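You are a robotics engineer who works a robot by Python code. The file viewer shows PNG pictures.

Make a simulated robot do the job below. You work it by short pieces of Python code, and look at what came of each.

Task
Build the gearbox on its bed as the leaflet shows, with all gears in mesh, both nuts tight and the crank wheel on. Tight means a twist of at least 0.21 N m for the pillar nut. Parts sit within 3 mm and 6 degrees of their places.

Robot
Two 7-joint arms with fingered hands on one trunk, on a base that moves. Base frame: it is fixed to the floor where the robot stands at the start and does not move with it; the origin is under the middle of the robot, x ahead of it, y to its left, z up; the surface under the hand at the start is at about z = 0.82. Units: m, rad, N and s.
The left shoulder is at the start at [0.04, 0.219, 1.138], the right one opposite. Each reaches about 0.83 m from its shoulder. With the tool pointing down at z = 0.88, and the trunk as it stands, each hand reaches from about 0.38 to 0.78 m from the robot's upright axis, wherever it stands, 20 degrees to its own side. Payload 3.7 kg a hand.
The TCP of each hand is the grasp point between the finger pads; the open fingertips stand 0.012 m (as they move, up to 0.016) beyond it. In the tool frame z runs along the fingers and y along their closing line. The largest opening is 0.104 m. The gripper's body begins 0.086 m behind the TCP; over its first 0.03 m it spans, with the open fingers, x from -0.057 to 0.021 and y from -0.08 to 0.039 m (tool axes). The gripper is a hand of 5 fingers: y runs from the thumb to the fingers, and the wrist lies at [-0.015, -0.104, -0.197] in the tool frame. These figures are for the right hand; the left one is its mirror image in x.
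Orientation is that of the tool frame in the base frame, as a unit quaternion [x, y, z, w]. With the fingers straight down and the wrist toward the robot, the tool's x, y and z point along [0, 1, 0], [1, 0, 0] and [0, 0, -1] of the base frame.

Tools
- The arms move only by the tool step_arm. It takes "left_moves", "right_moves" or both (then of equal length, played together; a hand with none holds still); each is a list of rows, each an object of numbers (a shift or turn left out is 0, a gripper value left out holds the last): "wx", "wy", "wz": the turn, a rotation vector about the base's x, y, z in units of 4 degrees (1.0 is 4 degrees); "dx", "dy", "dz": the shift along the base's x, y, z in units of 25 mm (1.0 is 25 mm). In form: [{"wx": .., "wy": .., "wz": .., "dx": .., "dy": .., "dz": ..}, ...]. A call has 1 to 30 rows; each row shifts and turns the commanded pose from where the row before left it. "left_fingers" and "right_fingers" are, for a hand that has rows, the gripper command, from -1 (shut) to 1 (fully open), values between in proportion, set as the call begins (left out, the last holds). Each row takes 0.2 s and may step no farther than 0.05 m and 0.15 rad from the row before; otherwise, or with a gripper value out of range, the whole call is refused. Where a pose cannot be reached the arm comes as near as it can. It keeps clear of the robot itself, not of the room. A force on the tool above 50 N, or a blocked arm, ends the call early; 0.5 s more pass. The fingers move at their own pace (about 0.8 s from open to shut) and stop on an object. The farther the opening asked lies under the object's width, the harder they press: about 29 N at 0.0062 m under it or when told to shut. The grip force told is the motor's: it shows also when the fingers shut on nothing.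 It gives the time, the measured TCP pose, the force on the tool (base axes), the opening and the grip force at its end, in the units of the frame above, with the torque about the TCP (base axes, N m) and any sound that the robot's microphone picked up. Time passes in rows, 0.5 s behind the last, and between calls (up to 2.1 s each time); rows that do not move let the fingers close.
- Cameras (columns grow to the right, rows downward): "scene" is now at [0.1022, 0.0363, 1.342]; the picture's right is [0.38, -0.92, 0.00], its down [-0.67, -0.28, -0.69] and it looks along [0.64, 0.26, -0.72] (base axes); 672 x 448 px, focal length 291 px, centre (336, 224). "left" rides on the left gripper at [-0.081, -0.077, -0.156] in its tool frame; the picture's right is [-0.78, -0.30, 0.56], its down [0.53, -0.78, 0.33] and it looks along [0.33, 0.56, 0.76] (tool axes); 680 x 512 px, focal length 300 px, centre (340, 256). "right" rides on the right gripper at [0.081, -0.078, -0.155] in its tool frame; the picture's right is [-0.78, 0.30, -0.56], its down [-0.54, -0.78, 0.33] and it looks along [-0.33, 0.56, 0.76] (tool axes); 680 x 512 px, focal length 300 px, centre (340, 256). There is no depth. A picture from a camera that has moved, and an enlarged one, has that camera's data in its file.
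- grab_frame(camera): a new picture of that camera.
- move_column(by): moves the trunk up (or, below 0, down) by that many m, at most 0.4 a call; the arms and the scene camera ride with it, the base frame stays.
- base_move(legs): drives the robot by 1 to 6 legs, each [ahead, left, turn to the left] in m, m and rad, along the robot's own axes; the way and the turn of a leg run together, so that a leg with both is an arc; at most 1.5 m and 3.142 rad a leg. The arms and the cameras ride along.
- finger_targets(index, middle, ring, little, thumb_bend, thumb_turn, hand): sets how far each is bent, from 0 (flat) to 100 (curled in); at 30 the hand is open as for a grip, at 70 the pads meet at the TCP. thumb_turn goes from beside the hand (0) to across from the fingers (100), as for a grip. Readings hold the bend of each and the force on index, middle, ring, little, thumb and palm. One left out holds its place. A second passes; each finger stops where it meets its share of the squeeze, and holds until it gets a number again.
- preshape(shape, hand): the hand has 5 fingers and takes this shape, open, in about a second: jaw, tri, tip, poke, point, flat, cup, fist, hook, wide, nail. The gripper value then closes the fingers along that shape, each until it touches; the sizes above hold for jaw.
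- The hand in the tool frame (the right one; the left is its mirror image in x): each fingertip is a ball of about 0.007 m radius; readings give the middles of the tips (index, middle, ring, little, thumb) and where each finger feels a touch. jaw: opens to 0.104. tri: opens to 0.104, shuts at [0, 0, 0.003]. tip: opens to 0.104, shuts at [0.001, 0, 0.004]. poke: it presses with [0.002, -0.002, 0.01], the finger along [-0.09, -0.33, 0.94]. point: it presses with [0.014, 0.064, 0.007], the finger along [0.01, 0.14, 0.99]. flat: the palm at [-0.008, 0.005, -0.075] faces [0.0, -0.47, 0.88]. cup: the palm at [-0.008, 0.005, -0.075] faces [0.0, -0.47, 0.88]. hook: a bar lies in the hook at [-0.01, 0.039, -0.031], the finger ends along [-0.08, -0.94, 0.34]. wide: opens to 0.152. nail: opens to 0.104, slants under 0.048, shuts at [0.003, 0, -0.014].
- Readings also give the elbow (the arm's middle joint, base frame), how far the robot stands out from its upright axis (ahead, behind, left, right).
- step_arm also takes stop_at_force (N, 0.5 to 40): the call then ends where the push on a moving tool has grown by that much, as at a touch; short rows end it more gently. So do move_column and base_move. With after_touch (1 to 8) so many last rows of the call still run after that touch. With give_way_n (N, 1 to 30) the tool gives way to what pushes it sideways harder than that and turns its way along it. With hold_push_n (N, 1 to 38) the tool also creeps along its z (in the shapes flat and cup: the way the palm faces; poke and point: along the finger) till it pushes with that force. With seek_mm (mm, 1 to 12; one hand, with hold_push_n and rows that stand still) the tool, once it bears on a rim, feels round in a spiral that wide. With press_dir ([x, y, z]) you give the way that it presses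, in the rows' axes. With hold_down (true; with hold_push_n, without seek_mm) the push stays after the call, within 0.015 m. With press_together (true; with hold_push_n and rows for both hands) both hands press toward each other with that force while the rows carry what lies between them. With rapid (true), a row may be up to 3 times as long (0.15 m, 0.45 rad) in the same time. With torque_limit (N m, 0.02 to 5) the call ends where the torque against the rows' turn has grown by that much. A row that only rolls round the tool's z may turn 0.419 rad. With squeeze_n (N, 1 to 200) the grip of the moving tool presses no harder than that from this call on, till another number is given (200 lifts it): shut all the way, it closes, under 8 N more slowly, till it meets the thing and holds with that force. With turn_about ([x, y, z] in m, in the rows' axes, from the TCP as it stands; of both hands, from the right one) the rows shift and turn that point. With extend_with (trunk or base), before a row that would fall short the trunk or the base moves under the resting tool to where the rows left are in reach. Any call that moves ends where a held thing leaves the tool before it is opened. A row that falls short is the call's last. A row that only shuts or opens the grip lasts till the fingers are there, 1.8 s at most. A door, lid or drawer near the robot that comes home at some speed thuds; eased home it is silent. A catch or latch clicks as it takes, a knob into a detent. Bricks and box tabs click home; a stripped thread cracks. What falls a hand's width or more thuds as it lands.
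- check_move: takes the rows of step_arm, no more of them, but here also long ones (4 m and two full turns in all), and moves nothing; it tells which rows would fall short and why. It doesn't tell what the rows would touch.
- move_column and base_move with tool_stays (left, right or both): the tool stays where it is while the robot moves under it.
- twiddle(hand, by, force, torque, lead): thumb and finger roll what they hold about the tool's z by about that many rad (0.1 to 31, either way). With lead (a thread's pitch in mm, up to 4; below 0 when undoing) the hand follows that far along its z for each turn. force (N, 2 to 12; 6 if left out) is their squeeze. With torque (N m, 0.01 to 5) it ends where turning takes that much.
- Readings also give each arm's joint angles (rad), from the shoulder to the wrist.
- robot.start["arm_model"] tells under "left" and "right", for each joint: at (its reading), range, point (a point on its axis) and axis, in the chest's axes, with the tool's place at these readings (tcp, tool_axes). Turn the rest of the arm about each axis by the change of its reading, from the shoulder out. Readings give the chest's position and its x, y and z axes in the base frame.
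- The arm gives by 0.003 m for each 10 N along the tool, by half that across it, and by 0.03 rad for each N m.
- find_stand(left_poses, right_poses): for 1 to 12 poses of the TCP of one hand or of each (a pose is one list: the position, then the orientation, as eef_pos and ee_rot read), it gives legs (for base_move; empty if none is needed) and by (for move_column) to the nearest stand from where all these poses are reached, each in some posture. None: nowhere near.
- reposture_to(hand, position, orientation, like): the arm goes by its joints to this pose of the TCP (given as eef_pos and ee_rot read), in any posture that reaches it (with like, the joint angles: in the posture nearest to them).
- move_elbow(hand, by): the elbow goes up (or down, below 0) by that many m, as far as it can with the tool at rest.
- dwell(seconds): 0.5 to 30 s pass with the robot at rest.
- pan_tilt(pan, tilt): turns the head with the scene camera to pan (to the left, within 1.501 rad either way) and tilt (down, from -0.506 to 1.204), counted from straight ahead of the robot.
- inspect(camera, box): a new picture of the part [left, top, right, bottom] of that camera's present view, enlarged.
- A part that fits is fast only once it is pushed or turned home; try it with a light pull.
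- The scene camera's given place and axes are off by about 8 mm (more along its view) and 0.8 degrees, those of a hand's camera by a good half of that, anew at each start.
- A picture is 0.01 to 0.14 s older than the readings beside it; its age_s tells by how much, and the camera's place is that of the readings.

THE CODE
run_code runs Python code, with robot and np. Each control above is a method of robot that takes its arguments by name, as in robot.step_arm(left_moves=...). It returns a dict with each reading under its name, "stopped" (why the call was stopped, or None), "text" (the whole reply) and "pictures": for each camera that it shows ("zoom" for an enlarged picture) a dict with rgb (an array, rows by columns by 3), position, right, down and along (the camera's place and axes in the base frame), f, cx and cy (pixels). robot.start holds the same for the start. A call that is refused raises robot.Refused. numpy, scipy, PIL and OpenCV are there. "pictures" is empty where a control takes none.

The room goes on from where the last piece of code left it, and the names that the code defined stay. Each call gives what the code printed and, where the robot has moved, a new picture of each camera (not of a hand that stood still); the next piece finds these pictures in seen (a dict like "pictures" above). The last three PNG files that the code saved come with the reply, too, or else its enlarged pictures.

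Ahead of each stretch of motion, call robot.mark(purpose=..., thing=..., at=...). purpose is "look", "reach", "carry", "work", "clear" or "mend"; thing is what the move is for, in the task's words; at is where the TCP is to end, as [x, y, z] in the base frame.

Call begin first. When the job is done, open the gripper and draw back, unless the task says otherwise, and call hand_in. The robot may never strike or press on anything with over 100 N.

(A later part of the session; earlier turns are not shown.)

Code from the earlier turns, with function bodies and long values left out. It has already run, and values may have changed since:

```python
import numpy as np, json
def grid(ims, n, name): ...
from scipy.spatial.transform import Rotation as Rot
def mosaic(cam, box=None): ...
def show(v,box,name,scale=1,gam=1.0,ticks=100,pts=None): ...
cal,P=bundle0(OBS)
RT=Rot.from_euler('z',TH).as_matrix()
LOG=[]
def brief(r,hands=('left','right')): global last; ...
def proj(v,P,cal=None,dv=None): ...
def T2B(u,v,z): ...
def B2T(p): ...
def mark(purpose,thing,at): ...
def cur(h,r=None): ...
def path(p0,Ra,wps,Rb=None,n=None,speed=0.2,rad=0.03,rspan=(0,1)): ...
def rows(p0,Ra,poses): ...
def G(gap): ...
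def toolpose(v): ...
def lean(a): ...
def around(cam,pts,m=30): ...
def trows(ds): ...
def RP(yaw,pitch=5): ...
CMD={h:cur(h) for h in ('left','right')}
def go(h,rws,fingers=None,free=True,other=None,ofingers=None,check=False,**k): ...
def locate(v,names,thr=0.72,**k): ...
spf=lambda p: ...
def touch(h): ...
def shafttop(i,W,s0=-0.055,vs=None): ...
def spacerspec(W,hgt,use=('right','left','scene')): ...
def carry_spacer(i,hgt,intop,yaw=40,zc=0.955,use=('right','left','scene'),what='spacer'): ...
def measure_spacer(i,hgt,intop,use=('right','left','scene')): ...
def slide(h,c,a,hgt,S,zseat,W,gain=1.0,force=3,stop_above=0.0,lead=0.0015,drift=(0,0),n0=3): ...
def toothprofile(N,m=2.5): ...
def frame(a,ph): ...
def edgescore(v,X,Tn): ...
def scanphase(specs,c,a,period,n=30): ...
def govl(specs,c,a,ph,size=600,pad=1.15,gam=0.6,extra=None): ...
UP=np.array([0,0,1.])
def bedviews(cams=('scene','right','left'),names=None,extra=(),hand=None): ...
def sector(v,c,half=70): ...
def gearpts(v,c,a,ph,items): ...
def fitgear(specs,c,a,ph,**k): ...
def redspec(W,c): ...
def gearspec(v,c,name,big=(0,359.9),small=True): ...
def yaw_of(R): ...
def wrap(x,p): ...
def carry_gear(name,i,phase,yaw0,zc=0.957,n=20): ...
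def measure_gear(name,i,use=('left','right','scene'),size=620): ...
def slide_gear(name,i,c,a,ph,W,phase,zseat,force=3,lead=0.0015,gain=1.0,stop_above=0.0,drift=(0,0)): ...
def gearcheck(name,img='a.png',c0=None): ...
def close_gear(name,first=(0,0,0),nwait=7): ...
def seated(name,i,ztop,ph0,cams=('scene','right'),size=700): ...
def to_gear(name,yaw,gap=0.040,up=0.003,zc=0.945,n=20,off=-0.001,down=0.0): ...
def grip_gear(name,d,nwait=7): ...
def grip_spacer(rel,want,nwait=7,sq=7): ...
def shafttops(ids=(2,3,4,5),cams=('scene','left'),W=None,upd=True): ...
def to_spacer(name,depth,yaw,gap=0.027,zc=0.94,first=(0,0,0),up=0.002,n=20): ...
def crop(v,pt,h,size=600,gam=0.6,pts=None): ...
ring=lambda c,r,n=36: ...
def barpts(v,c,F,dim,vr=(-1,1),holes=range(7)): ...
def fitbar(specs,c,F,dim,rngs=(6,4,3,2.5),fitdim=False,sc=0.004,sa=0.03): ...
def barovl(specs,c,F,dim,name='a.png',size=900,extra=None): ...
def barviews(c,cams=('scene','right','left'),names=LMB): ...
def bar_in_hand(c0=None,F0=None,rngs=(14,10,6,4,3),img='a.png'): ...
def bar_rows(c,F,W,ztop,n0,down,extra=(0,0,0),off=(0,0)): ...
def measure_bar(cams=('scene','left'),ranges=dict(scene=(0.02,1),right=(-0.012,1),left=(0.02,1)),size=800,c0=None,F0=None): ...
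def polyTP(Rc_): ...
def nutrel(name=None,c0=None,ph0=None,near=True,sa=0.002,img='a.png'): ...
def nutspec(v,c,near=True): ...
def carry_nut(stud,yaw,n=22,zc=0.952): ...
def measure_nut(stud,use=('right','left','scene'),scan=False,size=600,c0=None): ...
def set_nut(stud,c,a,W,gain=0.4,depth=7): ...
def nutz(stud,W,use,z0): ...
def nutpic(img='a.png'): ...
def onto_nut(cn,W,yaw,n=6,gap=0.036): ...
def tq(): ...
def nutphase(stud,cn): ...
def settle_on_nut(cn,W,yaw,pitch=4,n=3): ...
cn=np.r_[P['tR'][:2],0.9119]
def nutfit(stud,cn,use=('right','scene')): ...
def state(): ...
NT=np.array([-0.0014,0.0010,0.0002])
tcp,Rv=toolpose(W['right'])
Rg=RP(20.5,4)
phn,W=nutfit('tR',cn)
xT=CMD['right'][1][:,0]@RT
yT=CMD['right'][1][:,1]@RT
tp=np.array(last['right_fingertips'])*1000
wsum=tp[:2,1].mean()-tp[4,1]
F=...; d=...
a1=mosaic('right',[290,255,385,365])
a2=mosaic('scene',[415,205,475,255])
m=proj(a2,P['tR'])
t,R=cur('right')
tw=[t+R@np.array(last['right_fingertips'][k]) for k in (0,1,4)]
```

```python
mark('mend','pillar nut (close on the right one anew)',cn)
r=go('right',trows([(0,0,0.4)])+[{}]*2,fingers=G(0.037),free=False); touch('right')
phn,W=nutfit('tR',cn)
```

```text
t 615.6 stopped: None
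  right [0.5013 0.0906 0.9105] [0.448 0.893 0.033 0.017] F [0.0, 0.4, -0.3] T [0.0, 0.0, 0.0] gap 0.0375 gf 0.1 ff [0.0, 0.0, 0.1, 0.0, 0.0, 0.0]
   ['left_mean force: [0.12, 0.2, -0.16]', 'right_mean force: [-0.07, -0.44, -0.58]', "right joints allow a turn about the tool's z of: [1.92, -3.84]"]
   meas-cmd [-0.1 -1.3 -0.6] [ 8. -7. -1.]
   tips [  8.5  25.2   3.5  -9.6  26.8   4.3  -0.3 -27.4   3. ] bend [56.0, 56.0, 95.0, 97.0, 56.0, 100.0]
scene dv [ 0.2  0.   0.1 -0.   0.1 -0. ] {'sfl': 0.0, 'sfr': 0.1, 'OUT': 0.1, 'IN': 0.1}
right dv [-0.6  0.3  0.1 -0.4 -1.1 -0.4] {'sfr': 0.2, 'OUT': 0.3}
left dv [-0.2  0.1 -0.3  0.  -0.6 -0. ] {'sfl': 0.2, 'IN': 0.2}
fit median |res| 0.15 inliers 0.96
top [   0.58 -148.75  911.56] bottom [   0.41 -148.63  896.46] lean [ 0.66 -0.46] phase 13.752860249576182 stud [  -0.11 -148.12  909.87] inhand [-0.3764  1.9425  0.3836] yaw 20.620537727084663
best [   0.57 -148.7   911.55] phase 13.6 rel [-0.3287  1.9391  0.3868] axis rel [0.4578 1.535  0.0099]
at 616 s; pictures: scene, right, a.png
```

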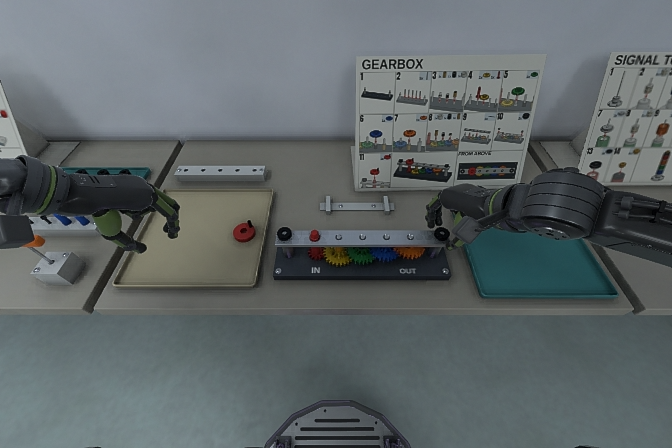

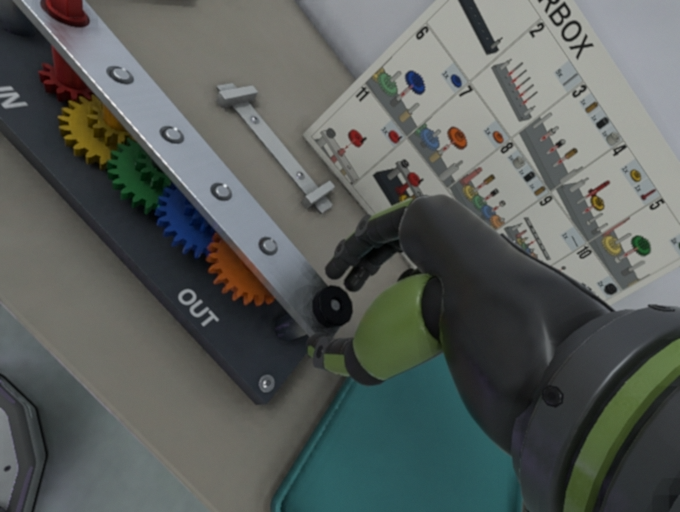

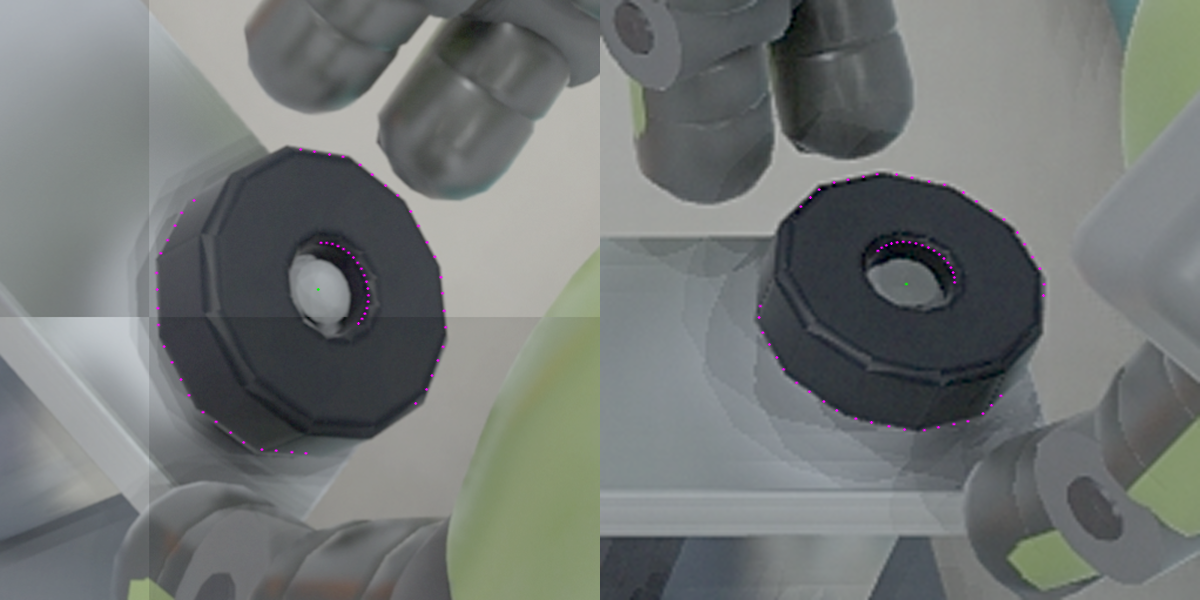

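```python
mark('work','pillar nut (confirm the right one is tight)',cn)
xT=CMD['right'][1][:,0]@RT; yT=CMD['right'][1][:,1]@RT; d=1.7*xT+0.3*yT
def width(): 
    tp=np.array(last['right_fingertips'])*1000; w=tp[:2,1].mean()-tp[4,1]; print('   width %.1f'%w); return w
r=go('right',trows([(d[0],d[1],0.5)])+[{}]*4,fingers=-1,squeeze_n=7,free=False); touch('right'); w7=width(); F,T=state()
```

```text
t 617.1 stopped: None
  right [0.5008 0.0934 0.9101] [0.448 0.893 0.033 0.017] F [0.7, 0.2, 0.4] T [0.0, -0.02, -0.02] gap 0.0196 gf 5.1 ff [2.3, 2.0, 0.1, 0.0, 4.5, 0.1]
   ['left_mean force: [0.02, -0.04, -0.19]', 'right_mean force: [0.33, -0.08, 0.21]', 'right_touch: [[0.0068, 0.0113, 0.0039], [-0.0055, 0.0133, 0.0043], -, -, [-0.0006, -0.014, 0.0044]]', "right joints allow a turn about the tool's z of: [1.92, -3.84]"]
   meas-cmd [ 0.6 -0.2 -1.5] [ 8. -7. -1.]
   tips [  8.9  14.5   4.9  -7.9  17.2   3.7   0.4 -20.4   3.5] bend [63.0, 61.0, 96.0, 97.0, 62.0, 100.0]
   width 36.2
   yaw 20.6 Ftool [-0.3  0.2 -0.2] Tz -0.02 thumb x 0.4 ff [2.3, 2.0, 0.1, 0.0, 4.5, 0.1]
at 617 s; pictures: scene, right
```

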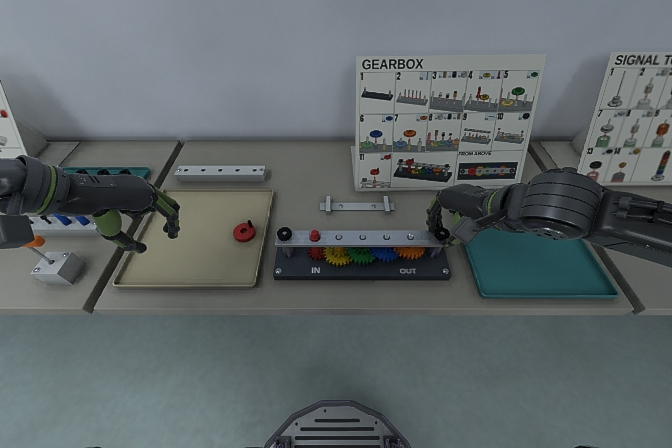

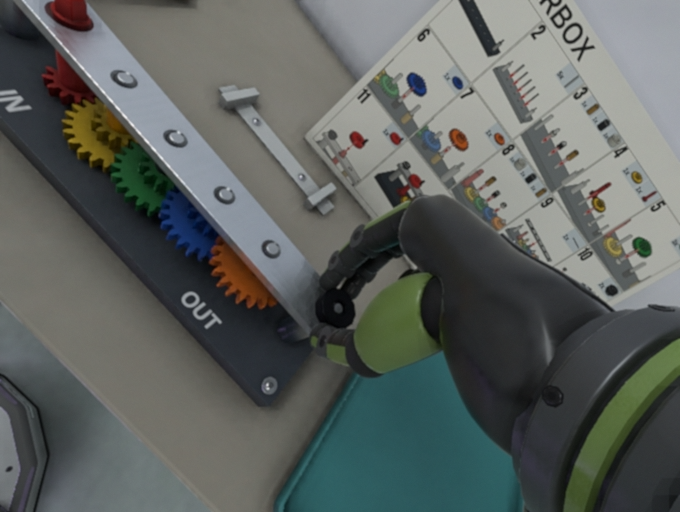

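```python
r=go('right',[{}]*3,fingers=-1,squeeze_n=25,free=False); touch('right'); F,T=state(); w25=width()
if np.linalg.norm(F)<4 and w25>31.5:
    R=cur('right')[1]; d=-0.1*(R[:,0]@RT)
    r=go('right',trows([(d[0],d[1],0,-3.7)]*6),free=False,torque_limit=0.26,stop_at_force=10); touch('right'); F,T=state(); width()
```

```text
t 618.2 stopped: None
  right [0.4983 0.0929 0.9118] [0.448 0.893 0.032 0.017] F [-3.2, -0.2, 0.2] T [0.0, 0.02, -0.01] gap 0.0142 gf 23.0 ff [7.6, 10.1, 0.0, 0.0, 18.2, 0.0]
   ['left_mean force: [0.05, -0.09, 0.19]', 'right_mean force: [-1.19, 0.0, 0.45]', 'right_touch: [[0.0077, 0.0091, 0.0033], [-0.008, 0.0137, 0.0036], -, -, [0.0004, -0.012, 0.0021]]', "right joints allow a turn about the tool's z of: [1.92, -3.84]"]
   meas-cmd [-2.   0.1  0.2] [ 7. -6. -1.]
   tips [  9.3   9.7   3.4  -9.   15.2   2.9   1.3 -13.9   1.7] bend [68.0, 65.0, 100.0, 100.0, 64.0, 100.0]
   yaw 20.6 Ftool [ 0.7 -0.9 -0.5] Tz -0.01 thumb x 1.3 ff [7.6, 10.1, 0.0, 0.0, 18.2, 0.0]
   width 26.3
at 618 s; pictures: scene, right
```

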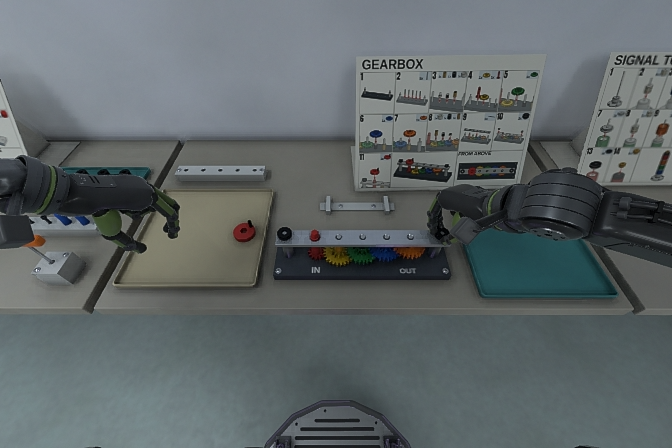

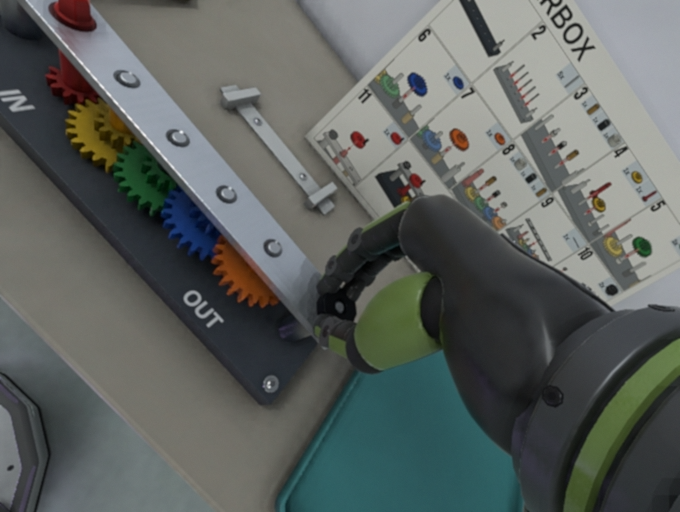

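```python
r=go('right',[{}]*4,fingers=-1,squeeze_n=6,free=False); touch('right'); F,T=state(); width()
```

```text
t 619.5 stopped: None
  right [0.4988 0.0933 0.9122] [0.448 0.893 0.033 0.017] F [-2.8, 0.6, 0.1] T [-0.01, 0.04, -0.05] gap 0.0141 gf 6.6 ff [3.3, 4.0, 0.0, 0.0, 6.5, 0.0]
   ['left_mean force: [-0.16, -0.2, -0.02]', 'right_mean force: [-2.46, 0.7, 0.52]', 'right_touch: [[0.008, 0.01, 0.0049], [-0.0082, 0.0128, 0.0029], -, -, [0.0, -0.0135, 0.0029]]', "right joints allow a turn about the tool's z of: [1.92, -3.84]"]
   meas-cmd [-1.4  0.3  0.6] [ 8. -7. -1.]
   tips [  9.8  10.6   4.2  -9.   15.2   2.9   0.7 -15.    3.2] bend [67.0, 64.0, 100.0, 100.0, 64.0, 100.0]
   yaw 20.6 Ftool [ 2.  -1.5 -0.6] Tz -0.05 thumb x 0.7 ff [3.3, 4.0, 0.0, 0.0, 6.5, 0.0]
   width 27.9
at 619 s; pictures: scene
```

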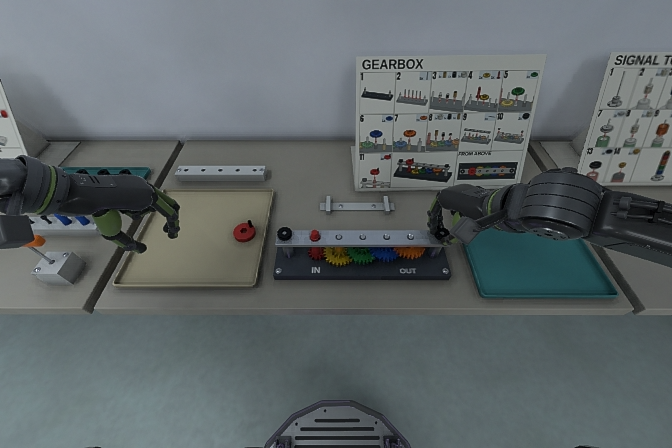

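```python
for r in LOG[-42:]:
    R=Rot.from_quat(r['right_ee_rot']).as_matrix(); tp=np.array(r['right_fingertips'])*1000
    keys=set(robot.start.keys())
    ex=[l for l in r['text'].split('\n') if l.split(':')[0] not in keys and not l.startswith('at ') and 'mean force' not in l and 'touch' not in l[:12]]
    print(r['clock'],'yaw %.1f'%yaw_of(R),np.round(B2T(np.array(r['right_eef_pos'])),1),'F',np.round(R.T@np.array(r['right_contact_force']),1),'T',r['right_ft_torque'],'gf',r['right_grasp_force'],'w %.1f'%(tp[:2,1].mean()-tp[4,1]),str(r['stopped'])[:150],[e[:120] for e in ex])
```

```text
0.2] T [0.03, 0.0, 0.01] gf 19.8 w 9.9 stopped in row 9 (right hand): the force on the tool changed by as much as was asked; the commanded pose now lies on the row's line, as far along as t ["right joints allow a turn about the tool's z of: [1.745, -3.142]", 'stopped in row 9 (right hand): the force on the tool changed by as much as was asked; the commanded pose now lies on the']
493.6 yaw 19.1 [ -4.1 147.3 917.4] F [-0.1 -0.  -0.8] T [0.03, -0.03, -0.01] gf 0.1 w 52.5 None ["right joints allow a turn about the tool's z of: [1.92, -3.491]"]
494.6 yaw 12.8 [ -0.7 149.  911.5] F [ 0.2 -0.6 -0.3] T [0.03, 0.0, -0.02] gf 0.1 w 52.5 None ["right joints allow a turn about the tool's z of: [1.745, -3.491]"]
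495.8 yaw 12.8 [ -1.5 147.5 910.1] F [-0.3  1.6  0. ] T [0.01, 0.01, -0.02] gf 6.8 w 36.5 None ["right joints allow a turn about the tool's z of: [1.745, -3.491]"]
496.9 yaw 12.8 [ -1.5 147.4 910. ] F [-0.5  0.7  0.5] T [0.0, -0.04, -0.02] gf 20.6 w 33.7 None ["right joints allow a turn about the tool's z of: [1.745, -3.491]"]
499.5 yaw -9.5 [ -0.8 148.4 911.3] F [2.4 0.9 0.2] T [0.04, -0.03, 0.34] gf 24.7 w 33.9 stopped in row 7 (right hand): the torque grew by the amount asked; the commanded pose is now the measured one ["right joints allow a turn about the tool's z of: [1.396, -3.665]", 'stopped in row 7 (right hand): the torque grew by the amount asked; the commanded pose is now the measured one']
506.7 yaw 81.7 [ 151.  -274.8  882.2] F [-0.1 -0.1  0.7] T [-0.02, 0.0, -0.01] gf 0.0 w 56.4 None ["right joints allow a turn about the tool's z of: [3.84, -0.175]"]
507.6 yaw 81.7 [ 150.8 -274.7  882.1] F [-0.5  0.  -0.7] T [-0.01, 0.0, -0.03] gf 0.1 w 85.0 None []
517.3 yaw 81.8 [ 151.6 -272.8  844.4] F [-0.3 -0.8 -0.1] T [0.0, -0.01, 0.03] gf 0.0 w 36.2 None ["right joints allow a turn about the tool's z of: [3.665, -0.175]"]
518.4 yaw 79.4 [ 149.4 -276.7  837.3] F [ 0.1  0.3 -0. ] T [0.04, -0.01, -0.01] gf 0.1 w 36.8 None ["right joints allow a turn about the tool's z of: [3.665, -0.175]"]
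520.4 yaw 79.4 [ 149.2 -276.8  837.5] F [-0.  -0.6  1.3] T [-0.02, 0.0, 0.01] gf 6.9 w 27.8 None ["right joints allow a turn about the tool's z of: [3.665, -0.175]"]
524.5 yaw 48.0 [   0.5 -148.8  928.8] F [ 0.7 -0.2 -0.1] T [0.01, -0.01, 0.0] gf 7.0 w 28.1 None ["right joints allow a turn about the tool's z of: [2.618, -3.142]"]
526.8 yaw 48.0 [  -2.5 -146.7  917.8] F [-1.6 -1.  -1. ] T [-0.03, 0.06, -0.01] gf 6.3 w 28.0 None ["right joints allow a turn about the tool's z of: [2.793, -3.316]"]
528.4 yaw 10.0 [  -2.1 -146.8  917.5] F [ 1.   1.5 -0.3] T [0.04, 0.0, 0.03] gf 6.9 w 27.1 None ["right joints allow a turn about the tool's z of: [1.92, -3.84]"]
578.0 yaw 10.1 [  -2.2 -147.2  913.2] F [0.2 0.1 0.1] T [-0.01, 0.01, 0.02] gf 0.1 w 31.4 None ['fingers rolled: 17.959', 'strokes: 25']
583.0 yaw 10.0 [  -2.2 -147.3  913.2] F [ 0.8 -0.1  0.1] T [-0.01, -0.01, 0.0] gf 0.2 w 35.2 the twist at the wrist rose to the torque asked for ['fingers rolled: 0.628', 'strokes: 1']
584.6 yaw 20.8 [  -1.6 -147.2  942.1] F [ 0.7  0.8 -0.7] T [0.01, 0.01, 0.0] gf 0.0 w 34.2 None ["right joints allow a turn about the tool's z of: [1.92, -3.84]"]
585.5 yaw 20.6 [  -0.7 -147.3  940.9] F [-0.1 -0.2 -0.2] T [0.01, 0.03, -0.03] gf 0.0 w 112.0 None []
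587.6 yaw 31.4 [  -2.6 -149.4  915.3] F [-0.1 -0.2 -0.8] T [0.0, 0.01, -0.06] gf 0.1 w 54.2 None ["right joints allow a turn about the tool's z of: [2.269, -3.491]"]
588.3 yaw 31.4 [   0.1 -148.   911.8] F [-0.4  0.   0.5] T [-0.02, 0.02, 0.04] gf 0.1 w 55.0 None ["right joints allow a turn about the tool's z of: [2.269, -3.491]"]
590.4 yaw 31.4 [  -0.4 -148.1  912.1] F [ 1.  -1.  -0.1] T [-0.01, 0.0, -0.02] gf 6.9 w 30.7 None ["right joints allow a turn about the tool's z of: [2.269, -3.491]"]
591.2 yaw 31.4 [  -0.3 -148.4  912. ] F [ 1.  -1.6 -0.3] T [-0.02, 0.04, 0.0] gf 25.0 w 28.7 None ["right joints allow a turn about the tool's z of: [2.269, -3.491]"]
593.6 yaw 1.4 [   7.8 -156.5  910.2] F [-2.1  7.3  0.4] T [0.0, -0.05, -0.04] gf 24.5 w 2.7 stopped in row 9 (right hand): the force on the tool changed by as much as was asked; the commanded pose now lies on the row's line, as far along as t ["right joints allow a turn about the tool's z of: [1.571, -4.189]", 'stopped in row 9 (right hand): the force on the tool changed by as much as was asked; the commanded pose now lies on the']
594.9 yaw 1.8 [   5.6 -155.4  929.2] F [ 0.1 -0.7  0.2] T [0.04, -0.03, 0.0] gf 25.8 w -4.7 None ["right joints allow a turn about the tool's z of: [1.745, -4.014]"]
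596.3 yaw 12.3 [  -7.3 -144.1  930.9] F [ 0.4 -0.8  0.9] T [-0.01, 0.02, 0.0] gf 0.1 w 54.6 None ["right joints allow a turn about the tool's z of: [1.745, -4.014]"]
597.9 yaw 2.8 [   0.5 -146.3  910. ] F [ 0.8 -0.4 -1.2] T [-0.03, -0.02, -0.01] gf 0.1 w 54.6 None ["right joints allow a turn about the tool's z of: [1.571, -4.189]"]
599.8 yaw 2.8 [  -0.7 -147.6  911. ] F [ 0.3 -0.2 -0.3] T [0.0, -0.02, 0.03] gf 6.2 w 37.8 None ["right joints allow a turn about the tool's z of: [1.571, -4.014]"]
600.6 yaw 3.0 [  -1.2 -147.6  910.7] F [ 0.7 -1.1 -0.2] T [-0.02, 0.06, 0.05] gf 24.9 w 34.3 None ["right joints allow a turn about the tool's z of: [1.571, -4.014]"]
601.4 yaw -5.1 [  -2.3 -147.   911. ] F [ 3.9 -1.9 -0.9] T [0.01, 0.03, 0.11] gf 25.2 w 33.6 None ["right joints allow a turn about the tool's z of: [1.571, -4.189]"]
602.4 yaw -12.8 [  -0.6 -145.8  912. ] F [ 4.9 -2.5 -0.4] T [0.0, 0.02, 0.13] gf 25.0 w 34.3 None ["right joints allow a turn about the tool's z of: [1.396, -4.363]"]
603.3 yaw -20.7 [  -0.3 -145.8  912.1] F [ 3.4  0.  -0.2] T [0.03, 0.06, 0.26] gf 24.7 w 34.3 None ["right joints allow a turn about the tool's z of: [1.222, -4.538]"]
604.6 yaw -28.8 [   4.3 -144.3  913.4] F [6.5 4.7 0.7] T [0.02, -0.01, 0.06] gf 24.9 w 11.4 stopped in row 2 (right hand): the force on the tool changed by as much as was asked; the commanded pose now lies on the row's line, as far along as t ["right joints allow a turn about the tool's z of: [1.047, -4.712]", 'stopped in row 2 (right hand): the force on the tool changed by as much as was asked; the commanded pose now lies on the']
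606.1 yaw -29.0 [   6.9 -145.1  925.1] F [-0.   0.4 -0.1] T [0.01, 0.0, 0.01] gf 25.1 w -13.5 stopped in row 4 (right hand): the held thing left the tool; the commanded pose is now the measured one ["right joints allow a turn about the tool's z of: [1.047, -4.712]", 'stopped in row 4 (right hand): the held thing left the tool; the commanded pose is now the measured one']
608.0 yaw 7.8 [  -3.6 -147.   927.9] F [-0.5  0.3  0.1] T [0.0, -0.02, 0.01] gf 0.0 w 54.0 None ["right joints allow a turn about the tool's z of: [1.745, -4.014]"]
609.4 yaw 20.5 [  -1.4 -146.6  913.3] F [-0.7 -0.6  0.2] T [-0.01, -0.01, -0.02] gf 0.1 w 54.0 None ["right joints allow a turn about the tool's z of: [1.92, -3.84]"]
610.1 yaw 20.5 [  -0.7 -147.8  910.2] F [ 0.1  0.4 -0.2] T [0.0, 0.01, 0.0] gf 0.0 w 54.0 None ["right joints allow a turn about the tool's z of: [1.92, -3.84]"]
611.8 yaw 20.6 [  -0.2 -146.7  910.9] F [ 2.8  0.7 -3.9] T [-0.03, -0.01, 0.07] gf 5.3 w 29.4 None ["right joints allow a turn about the tool's z of: [1.92, -3.84]"]
612.8 yaw 20.9 [  -2.9 -143.6  910.9] F [ 6.4 -1.1 -1. ] T [-0.01, -0.01, 0.06] gf 25.1 w 24.8 None ["right joints allow a turn about the tool's z of: [1.92, -3.84]"]
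615.6 yaw 20.6 [  -0.4 -149.8  910.5] F [0.3 0.2 0.3] T [0.0, 0.0, 0.0] gf 0.1 w 53.4 None ["right joints allow a turn about the tool's z of: [1.92, -3.84]"]
617.1 yaw 20.6 [  -0.1 -146.9  910.1] F [-0.3  0.7 -0.3] T [0.0, -0.02, -0.02] gf 5.1 w 36.2 None ["right joints allow a turn about the tool's z of: [1.92, -3.84]"]
618.2 yaw 20.6 [  -2.6 -146.7  911.8] F [ 1.8 -2.7 -0.4] T [0.0, 0.02, -0.01] gf 23.0 w 26.3 None ["right joints allow a turn about the tool's z of: [1.92, -3.84]"]
619.5 yaw 20.6 [  -2.1 -146.5  912.2] F [ 2.2 -1.9 -0.2] T [-0.01, 0.04, -0.05] gf 6.6 w 27.9 None ["right joints allow a turn about the tool's z of: [1.92, -3.84]"]
at 619 s; pictures: none, as the robot has not moved
```

```python
for r in LOG:
    if r['clock']>455 and r['right_grasp_force']>15:
        R=Rot.from_quat(r['right_ee_rot']).as_matrix(); tp=np.array(r['right_fingertips'])*1000
        print(r['clock'],'yaw %.1f'%yaw_of(R),'F',np.round(R.T@np.array(r['right_contact_force']),1),'Tz',r['right_ft_torque'][2],'tips',np.round(tp[[0,1,4]].ravel(),1),r['right_finger forces'],r['right_bend'])
```

```text
455.5 yaw -17.7 F [-0.2  2.  -0.1] Tz -0.01 tips [  2.1   4.6   2.   -9.9  -2.6 -59.3   7.9   3.2  -1.2] [0.0, 0.0, 0.0, 0.0, 0.0, 0.0] [71.0, 100.0, 100.0, 100.0, 74.0, 99.0]
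459.0 yaw 44.9 F [ 0.   0.2 -0.3] Tz -0.01 tips [  1.2   6.    4.1  -7.9  -2.5 -58.7   4.4   0.7   0.8] [0.1, 0.0, 0.1, 0.0, 0.1, 0.0] [70.0, 100.0, 100.0, 100.0, 71.0, 100.0]
485.3 yaw 41.4 F [ 1.6 -1.2 -0.2] Tz 0.01 tips [  8.8  14.7   4.5  -7.4  15.8   2.4   0.  -19.2   2.9] [8.8, 10.1, 0.1, 0.1, 18.8, 0.0] [64.0, 63.0, 100.0, 100.0, 61.0, 100.0]
487.2 yaw 27.5 F [3.3 0.8 0.6] Tz 0.17 tips [  8.5  14.8   3.5  -8.1  17.3   4.1  -2.3 -18.5   1.8] [10.1, 9.9, 0.0, 0.0, 16.9, 0.1] [64.0, 62.0, 100.0, 100.0, 62.0, 100.0]
491.1 yaw 13.2 F [ 7.4  6.9 -0.2] Tz 0.01 tips [ 7.3  8.5  2.6 -9.8 14.3  3.6 12.1  1.5 -2.9] [0.0, 9.4, 0.1, 0.1, 14.1, 0.1] [70.0, 64.0, 100.0, 100.0, 67.0, 96.0]
496.9 yaw 12.8 F [-0.5  0.7  0.5] Tz -0.02 tips [  9.   16.3   3.4  -8.3  16.1   3.6   0.8 -17.5   3.2] [10.3, 10.9, 0.0, 0.0, 18.9, 0.0] [63.0, 63.0, 100.0, 100.0, 61.0, 100.0]
499.5 yaw -9.5 F [2.4 0.9 0.2] Tz 0.34 tips [  9.3  15.2   4.3  -9.6  16.4   4.2  -1.9 -18.1   2.2] [19.3, 14.5, 0.0, 0.0, 24.3, 0.0] [64.0, 62.0, 100.0, 100.0, 62.0, 100.0]
591.2 yaw 31.4 F [ 1.  -1.6 -0.3] Tz 0.0 tips [  9.1  12.5   2.7 -10.1  12.9   2.1   0.9 -16.    2. ] [9.8, 10.8, 0.0, 0.0, 21.7, 0.1] [66.0, 66.0, 100.0, 100.0, 62.0, 100.0]
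593.6 yaw 1.4 F [-2.1  7.3  0.4] Tz -0.04 tips [ 8.1  7.7  3.8 -9.5  6.   3.8 -8.6  4.1 -2.6] [10.5, 0.0, 0.0, 0.0, 0.0, 0.0] [69.0, 70.0, 100.0, 100.0, 72.0, 100.0]
594.9 yaw 1.8 F [ 0.1 -0.7  0.2] Tz 0.0 tips [ 3.6 -6.2 -0.9 -8.1  6.6  4.7 -7.2  4.9 -3.4] [0.0, 0.0, 0.0, 0.0, 0.0, 0.0] [74.0, 70.0, 100.0, 100.0, 74.0, 100.0]
600.6 yaw 3.0 F [ 0.7 -1.1 -0.2] Tz 0.05 tips [  8.9  16.2   2.9 -10.1  16.6   2.7  -0.2 -17.9   2.4] [11.4, 11.1, 0.0, 0.0, 22.9, 0.1] [64.0, 63.0, 100.0, 100.0, 62.0, 100.0]
601.4 yaw -5.1 F [ 3.9 -1.9 -0.9] Tz 0.11 tips [  9.6  14.8   3.6  -8.2  17.2   3.7  -2.  -17.6   3.1] [11.5, 11.5, 0.0, 0.0, 22.9, 0.1] [64.0, 62.0, 100.0, 100.0, 62.0, 100.0]
602.4 yaw -12.8 F [ 4.9 -2.5 -0.4] Tz 0.13 tips [  8.9  14.6   2.7  -8.9  17.6   4.2  -4.4 -18.2   2.2] [11.7, 11.0, 0.0, 0.0, 22.8, 0.0] [65.0, 62.0, 100.0, 100.0, 62.0, 100.0]
603.3 yaw -20.7 F [ 3.4  0.  -0.2] Tz 0.26 tips [  8.9  14.6   2.7  -8.9  17.6   4.2  -3.  -18.2   1.8] [12.4, 11.8, 0.0, 0.0, 22.0, 0.0] [65.0, 62.0, 100.0, 100.0, 62.0, 100.0]
604.6 yaw -28.8 F [6.5 4.7 0.7] Tz 0.06 tips [  9.5   7.1   2.9 -11.2  13.7   4.   11.6  -1.   -1.7] [0.0, 11.0, 0.0, 0.1, 0.0, 0.1] [70.0, 66.0, 100.0, 100.0, 69.0, 97.0]
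606.1 yaw -29.0 F [-0.   0.4 -0.1] Tz 0.01 tips [ 9.9  1.2  0.3 -9.8 -5.2 -3.7  2.6 11.5 -5.4] [0.0, 0.0, 0.0, 0.0, 0.0, 0.0] [72.0, 75.0, 100.0, 100.0, 80.0, 100.0]
612.8 yaw 20.9 F [ 6.4 -1.1 -1. ] Tz 0.06 tips [  7.5   9.1   2.9 -11.1  13.5   2.8   2.3 -13.5   2. ] [11.8, 12.9, 0.0, 0.0, 21.1, 0.1] [70.0, 65.0, 100.0, 100.0, 64.0, 100.0]
618.2 yaw 20.6 F [ 1.8 -2.7 -0.4] Tz -0.01 tips [  9.3   9.7   3.4  -9.   15.2   2.9   1.3 -13.9   1.7] [7.6, 10.1, 0.0, 0.0, 18.2, 0.0] [68.0, 65.0, 100.0, 100.0, 64.0, 100.0]
at 619 s; pictures: none, as the robot has not moved
```

```python
t,R=cur('right'); CMD['right']=(t,R)
tg=T2B(-0.7,-147.6,0.9108); Rg=RP(-7.7,4)
mark('reach','right pillar nut',tg)
z=dict(dx=0.,dy=0.,dz=0.)
rw=[z,z]+rows(t,R,path(t,R,[tg],Rg,n=5))
r=go('right',rw,fingers=G(0.038),free=False,stop_at_force=5); touch('right')
print(B2T(cur('right')[0]))
ph,W=nutfit('tR',cn)
```

```text
t 622.1 stopped: None
  right [0.5023 0.0917 0.9097] [0.655 0.755 0.024 0.022] F [-0.1, -0.9, -1.0] T [-0.02, -0.02, 0.01] gap 0.0392 gf 0.0 ff [0.0, 0.0, 0.0, 0.0, 0.0, 0.0]
   ["right joints allow a turn about the tool's z of: [1.396, -4.363]"]
   meas-cmd [ 1.6 -1.4 -1.1] [-1.  5. -5.]
   tips [  8.7  25.7   4.   -9.   26.    4.4   0.2 -28.8   2.9] bend [55.0, 56.0, 95.0, 96.0, 55.0, 100.0]
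[   0.86 -148.99  909.7 ]
scene dv [ 0.2  0.   0.2  0.   0.1 -0. ] {'sfl': 0.0, 'sfr': 0.1, 'OUT': 0.1, 'IN': 0.0}
right dv [ 0.2  0.1  0.  -0.1  0.4 -0.1] {'OUT': 0.1}
left dv [ 0.4  0.1 -0.   0.4 -0.3 -0.5] {'sfl': 0.5, 'IN': 0.4}
fit median |res| 0.21 inliers 0.89
top [   0.03 -148.29  912.44] bottom [  -0.33 -147.98  897.35] lean [ 1.38 -1.17] phase 14.459335491912556 stud [  -0.11 -148.12  909.87] inhand [-0.752  -0.5471 -2.4856] yaw -8.025292595925059
best [   0.04 -148.22  912.49] phase 14.0 rel [-0.6896 -0.5441 -2.5302] axis rel [-0.6067 -0.7489 -1.9564]
at 622 s; pictures: scene, right, a.png
```

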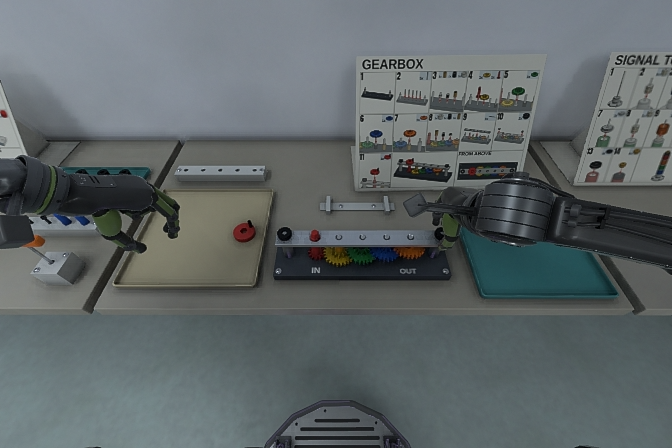

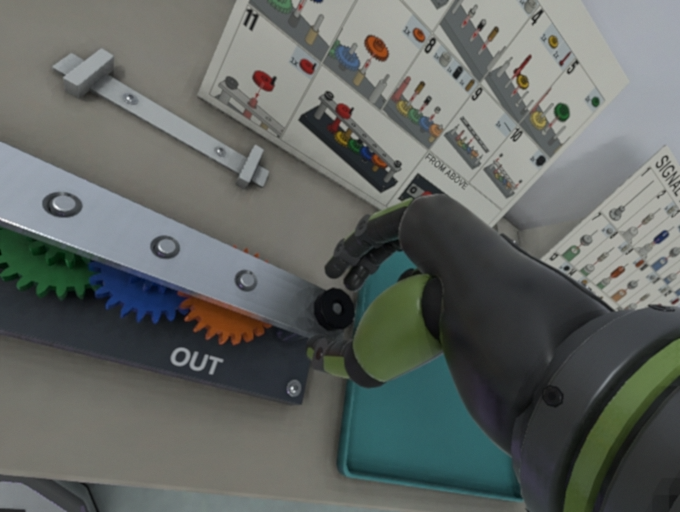

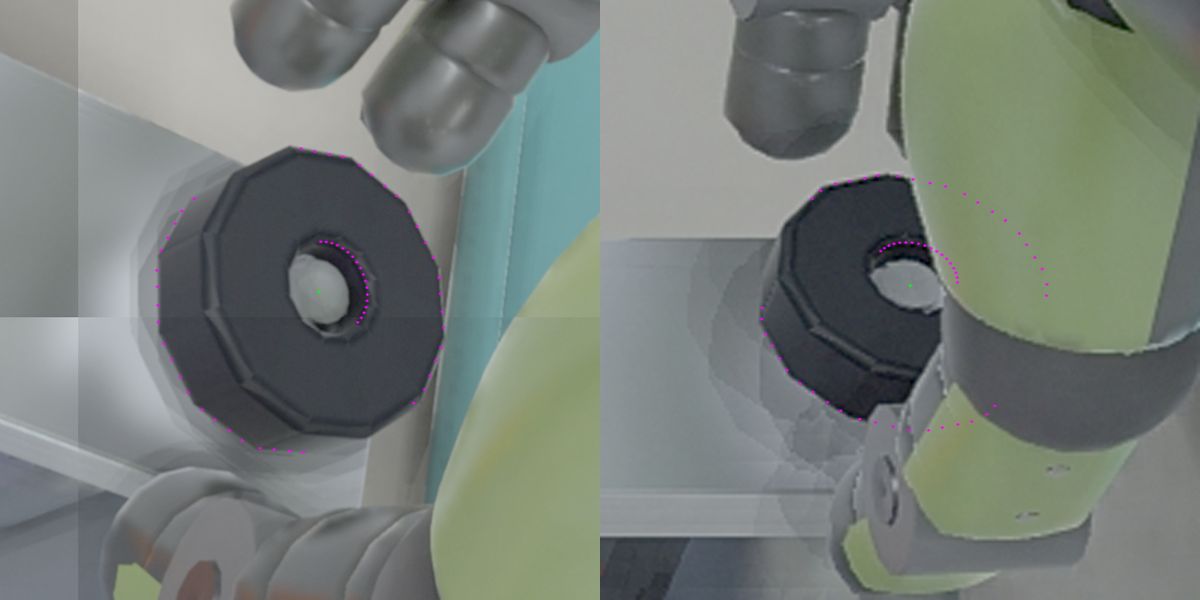

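```python
tcp,Rv=toolpose(W['right']); t,R=cur('right'); Rg=RP(-7.7,4); print('NT',NT)
d=cn-Rg@np.array([-1.2,1.0,-0.2])/1000-tcp; print('move',d@RT*1000)
p0,R0c=CMD['right']
rw=rows(p0,R0c,[(p0+d,Rg)])+[z]*4
r=go('right',rw,fingers=-1,free=False,squeeze_n=7); touch('right'); w=width(); state()
if w>33:
    r=go('right',[z]*2,fingers=-1,free=False,squeeze_n=25); touch('right'); w=width(); state()
```

```text
NT [-0.0014  0.001   0.0002]
move [-1.7579  0.8414  1.6374]
t 623.5 stopped: None
  right [0.4999 0.0933 0.9099] [0.653 0.756 0.023 0.021] F [-0.7, 1.0, 0.2] T [0.0, 0.0, -0.02] gap 0.0197 gf 6.4 ff [2.6, 2.6, 0.0, 0.0, 5.4, 0.0]
   ['left_mean force: [0.3, 0.13, 0.1]', 'right_mean force: [0.08, 0.39, 0.29]', 'right_touch: [[0.0069, 0.0121, 0.0039], [-0.0071, 0.0132, 0.0033], -, -, [0.0008, -0.0131, 0.0031]]', "right joints allow a turn about the tool's z of: [1.396, -4.363]"]
   meas-cmd [ 1.5 -0.  -2.5] [-1.  8. -1.]
   tips [  9.6  14.8   4.6  -7.6  16.8   3.6   1.5 -16.9   1.3] bend [65.0, 63.0, 97.0, 99.0, 62.0, 100.0]
   width 32.7
   yaw -7.7 Ftool [ 0.4  0.2 -0.3] Tz -0.02 thumb x 1.5 ff [2.6, 2.6, 0.0, 0.0, 5.4, 0.0]
at 623 s; pictures: scene, right
```

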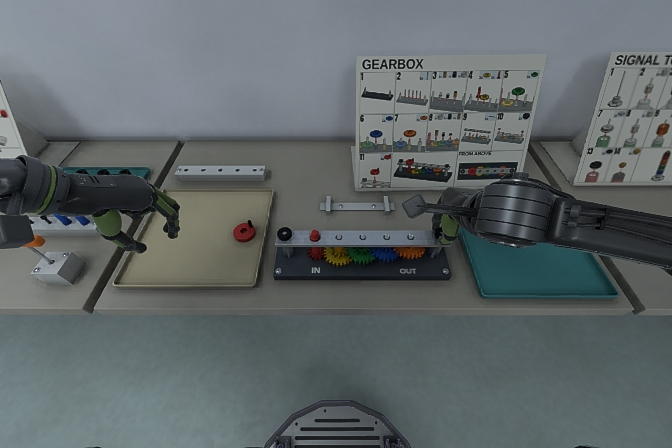

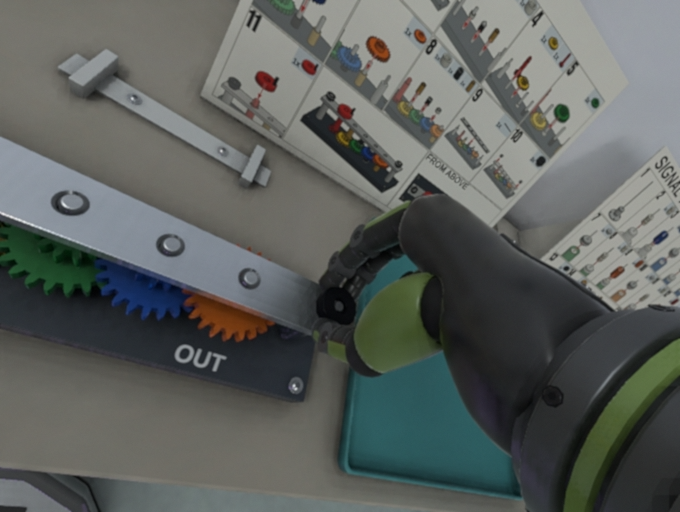

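```python
mark('work','right pillar nut',cur('right')[0])
r=go('right',[z]*2,fingers=-1,free=False,squeeze_n=24); touch('right'); w=width(); state(); print(last['right_touch'])
```

```text
t 624.4 stopped: None
  right [0.499  0.0944 0.9103] [0.653 0.756 0.024 0.022] F [-2.4, 2.1, 1.2] T [0.02, 0.0, 0.03] gap 0.0159 gf 23.8 ff [10.8, 12.4, 0.0, 0.0, 20.1, 0.1]
   ['left_mean force: [0.11, 0.17, 0.11]', 'right_mean force: [-0.96, 1.51, 0.62]', 'right_touch: [[0.0068, 0.0111, 0.0029], [-0.0076, 0.0143, 0.0026], -, -, [0.0006, -0.0119, 0.0026]]', "right joints allow a turn about the tool's z of: [1.396, -4.363]"]
   meas-cmd [ 0.9  1.3 -2.1] [-1.  5. -1.]
   tips [  7.6  11.7   3.2  -9.3  14.9   3.2   2.3 -12.9   2.3] bend [68.0, 65.0, 100.0, 100.0, 63.0, 100.0]
   width 26.2
   yaw -7.7 Ftool [ 1.6 -0.7 -0.7] Tz 0.03 thumb x 2.3 ff [10.8, 12.4, 0.0, 0.0, 20.1, 0.1]
[[0.0068, 0.0111, 0.0029], [-0.0076, 0.0143, 0.0026], None, None, [0.0006, -0.0119, 0.0026]]
at 624 s; pictures: scene, right
```

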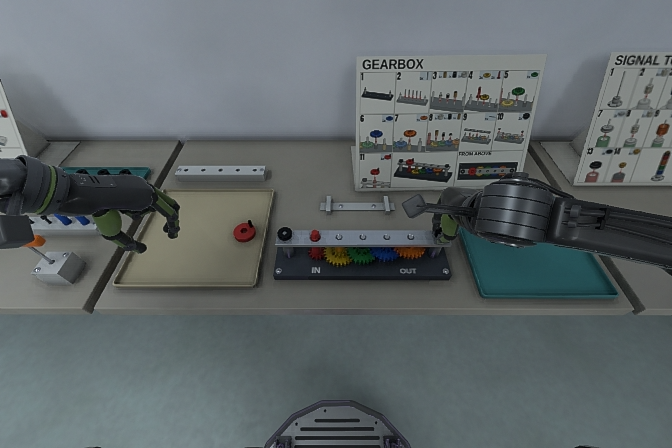

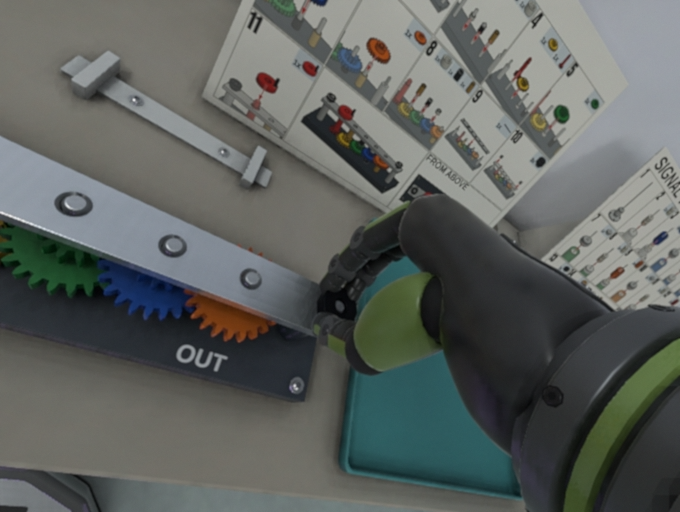

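```python
print({k:np.round(B2T(v),1).tolist() for k,v in P.items()})
```

```text
{'Blue': [3.6, 349.6, 841.8], 'b0': [149.9, 148.4, 840.4], 'b1': [149.6, 91.1, 840.4], 'b2': [149.9, 45.6, 840.4], 'b3': [150.1, 0.1, 840.4], 'b4': [150.1, -45.4, 840.4], 'b5': [150.2, -90.9, 840.4], 'b6': [150.2, -147.9, 840.4], 'chandle': [75.8, 242.2, 853.9], 'crank': [64.4, 256.2, 834.3], 'goldA': [16.7, -332.5, 851.6], 'goldB': [-40.9, -351.6, 851.6], 'green': [155.9, 288.7, 841.8], 'h1': [0.1, 91.2, 837.9], 'h2': [0.0, 45.6, 837.9], 'h3': [0.0, 0.0, 837.9], 'h4': [-0.0, -45.6, 837.9], 'h5': [-0.0, -91.1, 837.9], 'kA': [57.3, -327.2, 841.7], 'kB': [61.5, -414.4, 841.7], 'nutA': [153.3, -272.7, 837.1], 'nutB': [-47.2, -406.3, 837.0], 'rs5': [259.7, 265.2, 898.3], 'rscrew': [259.6, 247.5, 843.5], 'sbr': [40.2, -165.2, 839.1], 'sfl': [-40.1, 165.3, 839.1], 'sfr': [-40.1, -165.2, 839.1], 'tL': [-0.2, 148.2, 909.8], 'tR': [-0.1, -148.1, 909.9], 'whiteA': [0.0, 0.0, 847.9], 'yellow': [-21.8, 252.6, 841.3], 'orange': [146.7, 416.4, 842.1], 'whiteB': [134.6, -451.4, 832.2], 'rs2': [259.8, 400.3, 898.3], 'rs3': [259.8, 355.3, 898.3], 'rs4': [259.8, 310.3, 898.3], 'rs1': [259.7, 445.4, 898.4], 'OUT': [-36.0, -91.0, 837.9], 'IN': [-36.0, 91.0, 837.9], 'S1': [0.1, 91.2, 898.0], 'S2': [0.0, 45.5, 897.9], 'S3': [0.2, 0.0, 897.9], 'S4': [-0.9, -44.5, 898.0], 'S5': [0.1, -91.2, 898.1], 'redtop': [59.4, 428.1, 893.7], 'red': [57.9, 427.8, 884.0]}
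at 624 s; pictures: none, as the robot has not moved
```

```python
vs=mosaic('scene',[215,195,470,290]); locate(vs,['sfl','sfr','OUT','IN'])
vl=around('left',[P['crank'],P['chandle'],P['sfl'],P['IN'],P['OUT'],T2B(0,91,0.92),T2B(100,290,0.83),T2B(30,290,0.83)],m=25); locate(vl,['sfl','IN','OUT','sfr'])
lf=mosaic('scene',[355,145,525,195])
m=proj(vs,P['crank']); m2=proj(vl,P['crank']); m3=proj(vs,T2B(0,91.2,0.906)); m4=proj(vl,T2B(0,91.2,0.906))
grid([show(vs,[m[0]-100,m[1]-100,m[0]+100,m[1]+100],None,scale=2.5,gam=0.7,ticks=0),show(vl,[m2[0]-200,m2[1]-200,m2[0]+200,m2[1]+200],None,scale=1.25,gam=0.7,ticks=0),show(vs,[m3[0]-62,m3[1]-62,m3[0]+63,m3[1]+63],None,scale=4,gam=0.7,ticks=0),show(vl,[m4[0]-100,m4[1]-100,m4[0]+100,m4[1]+100],None,scale=2.5,gam=0.7,ticks=0)],2,'a.png')
show(lf,[355*6,145*6,525*6,195*6],'b.png',scale=1.4,ticks=0);
```

```text
scene dv [ 0.2 -0.   0.2  0.   0.1  0. ] {'sfl': 0.1, 'sfr': 0.1, 'OUT': 0.1, 'IN': 0.1}
left dv [-0.5  0.  -0.3 -0.3 -0.5  0.3] {'sfl': 0.1, 'IN': 0.1}
at 624 s; pictures: a.png, b.png
```

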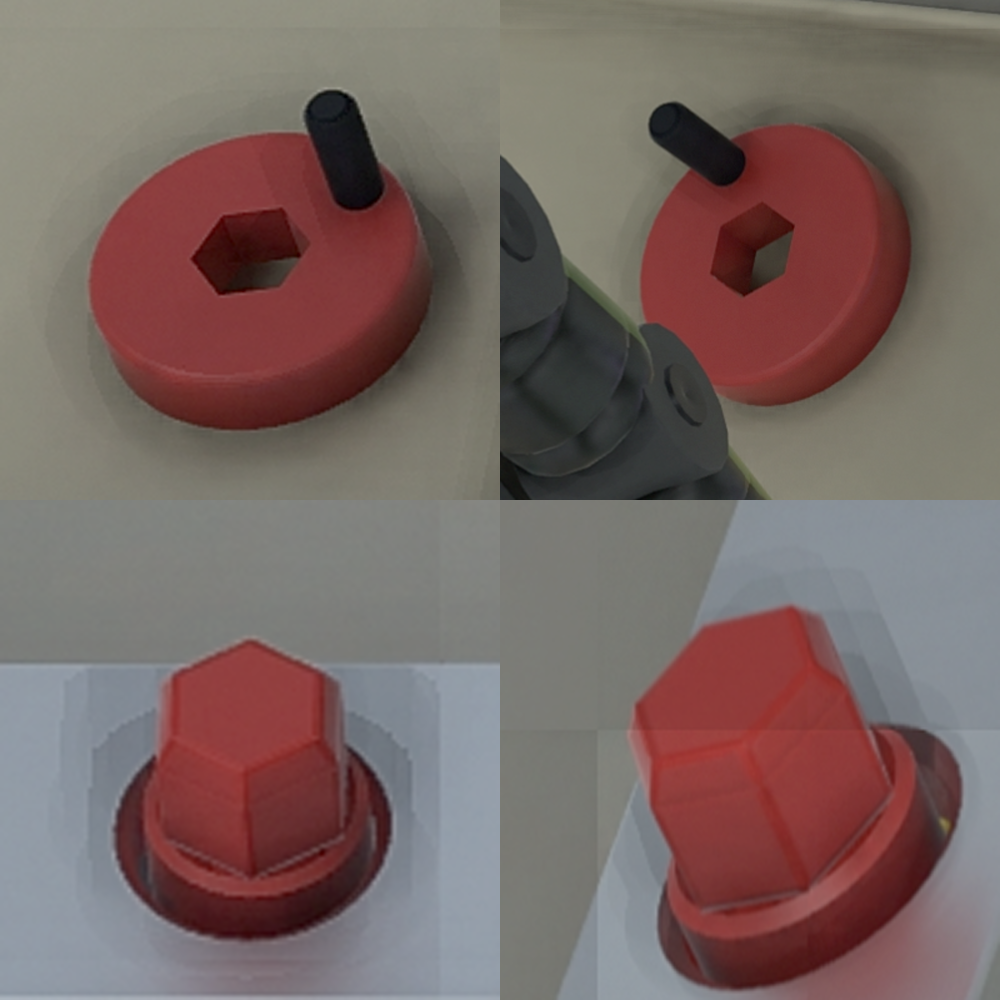

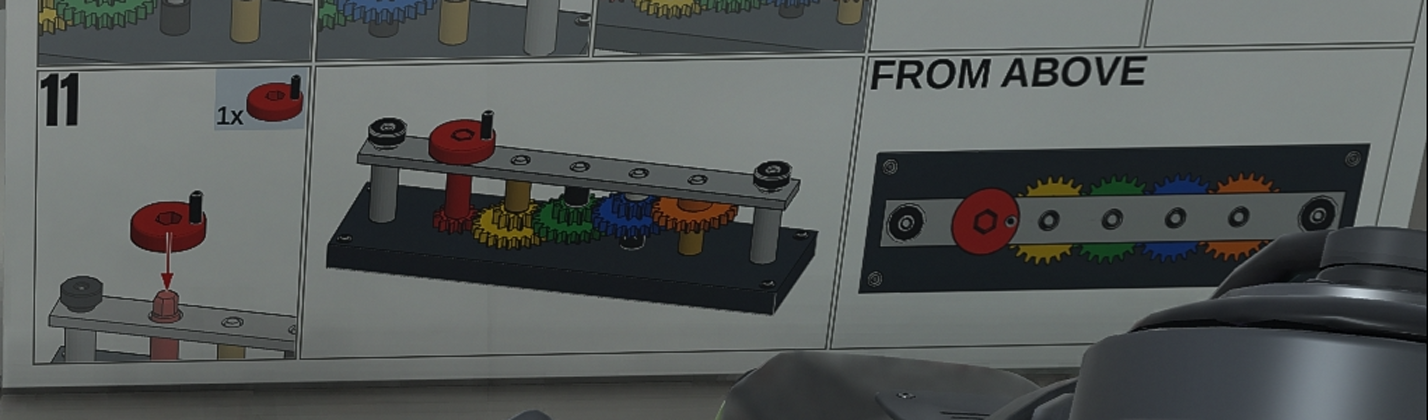

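```python
def crankspec(v,c): return [('hex',0.0074,0,0),('ring',0.024,-0.0008,'far'),('ring',0.024,-0.0115,'near')]
cc=P['crank'].copy()
sp=[(vs,crankspec(vs,cc)),(vl,[('hex',0.0074,0,0)])]
ph0=scanphase([(v,[it[0]]) for v,it in sp],cc,UP,np.radians(60),n=60)
c,a,ph=fitgear(sp,cc,UP,ph0,sa=0.002,rngs=(6,4,3,2.5)); print('crank',B2T(c),lean(a),np.degrees(ph)); CK=(c,a,ph)
im1=govl(sp,c,a,ph,size=500,pad=1.3)
ch=T2B(0,91.2,0.9121)
sp2=[(vs,[('hex',0.0056,0,0)]),(vl,[('hex',0.0056,0,0)])]
ph0=scanphase(sp2,ch,UP,np.radians(60),n=60)
c2,a2,ph2=fitgear(sp2,ch,UP,ph0,sa=0.002,rngs=(5,3,2.5)); print('hex',B2T(c2),np.degrees(ph2)); HX=(c2,a2,ph2)
grid(im1+govl(sp2,c2,a2,ph2,size=500,pad=2),2,'a.png')
```

```text
fit median |res| 0.39 inliers 0.98
crank [ 63.91 256.07 834.57] [0.01 0.03] 40.20424225851617
fit median |res| 0.50 inliers 0.94
hex [ -0.41  91.48 912.3 ] 59.09787082842942
at 624 s; pictures: a.png
```

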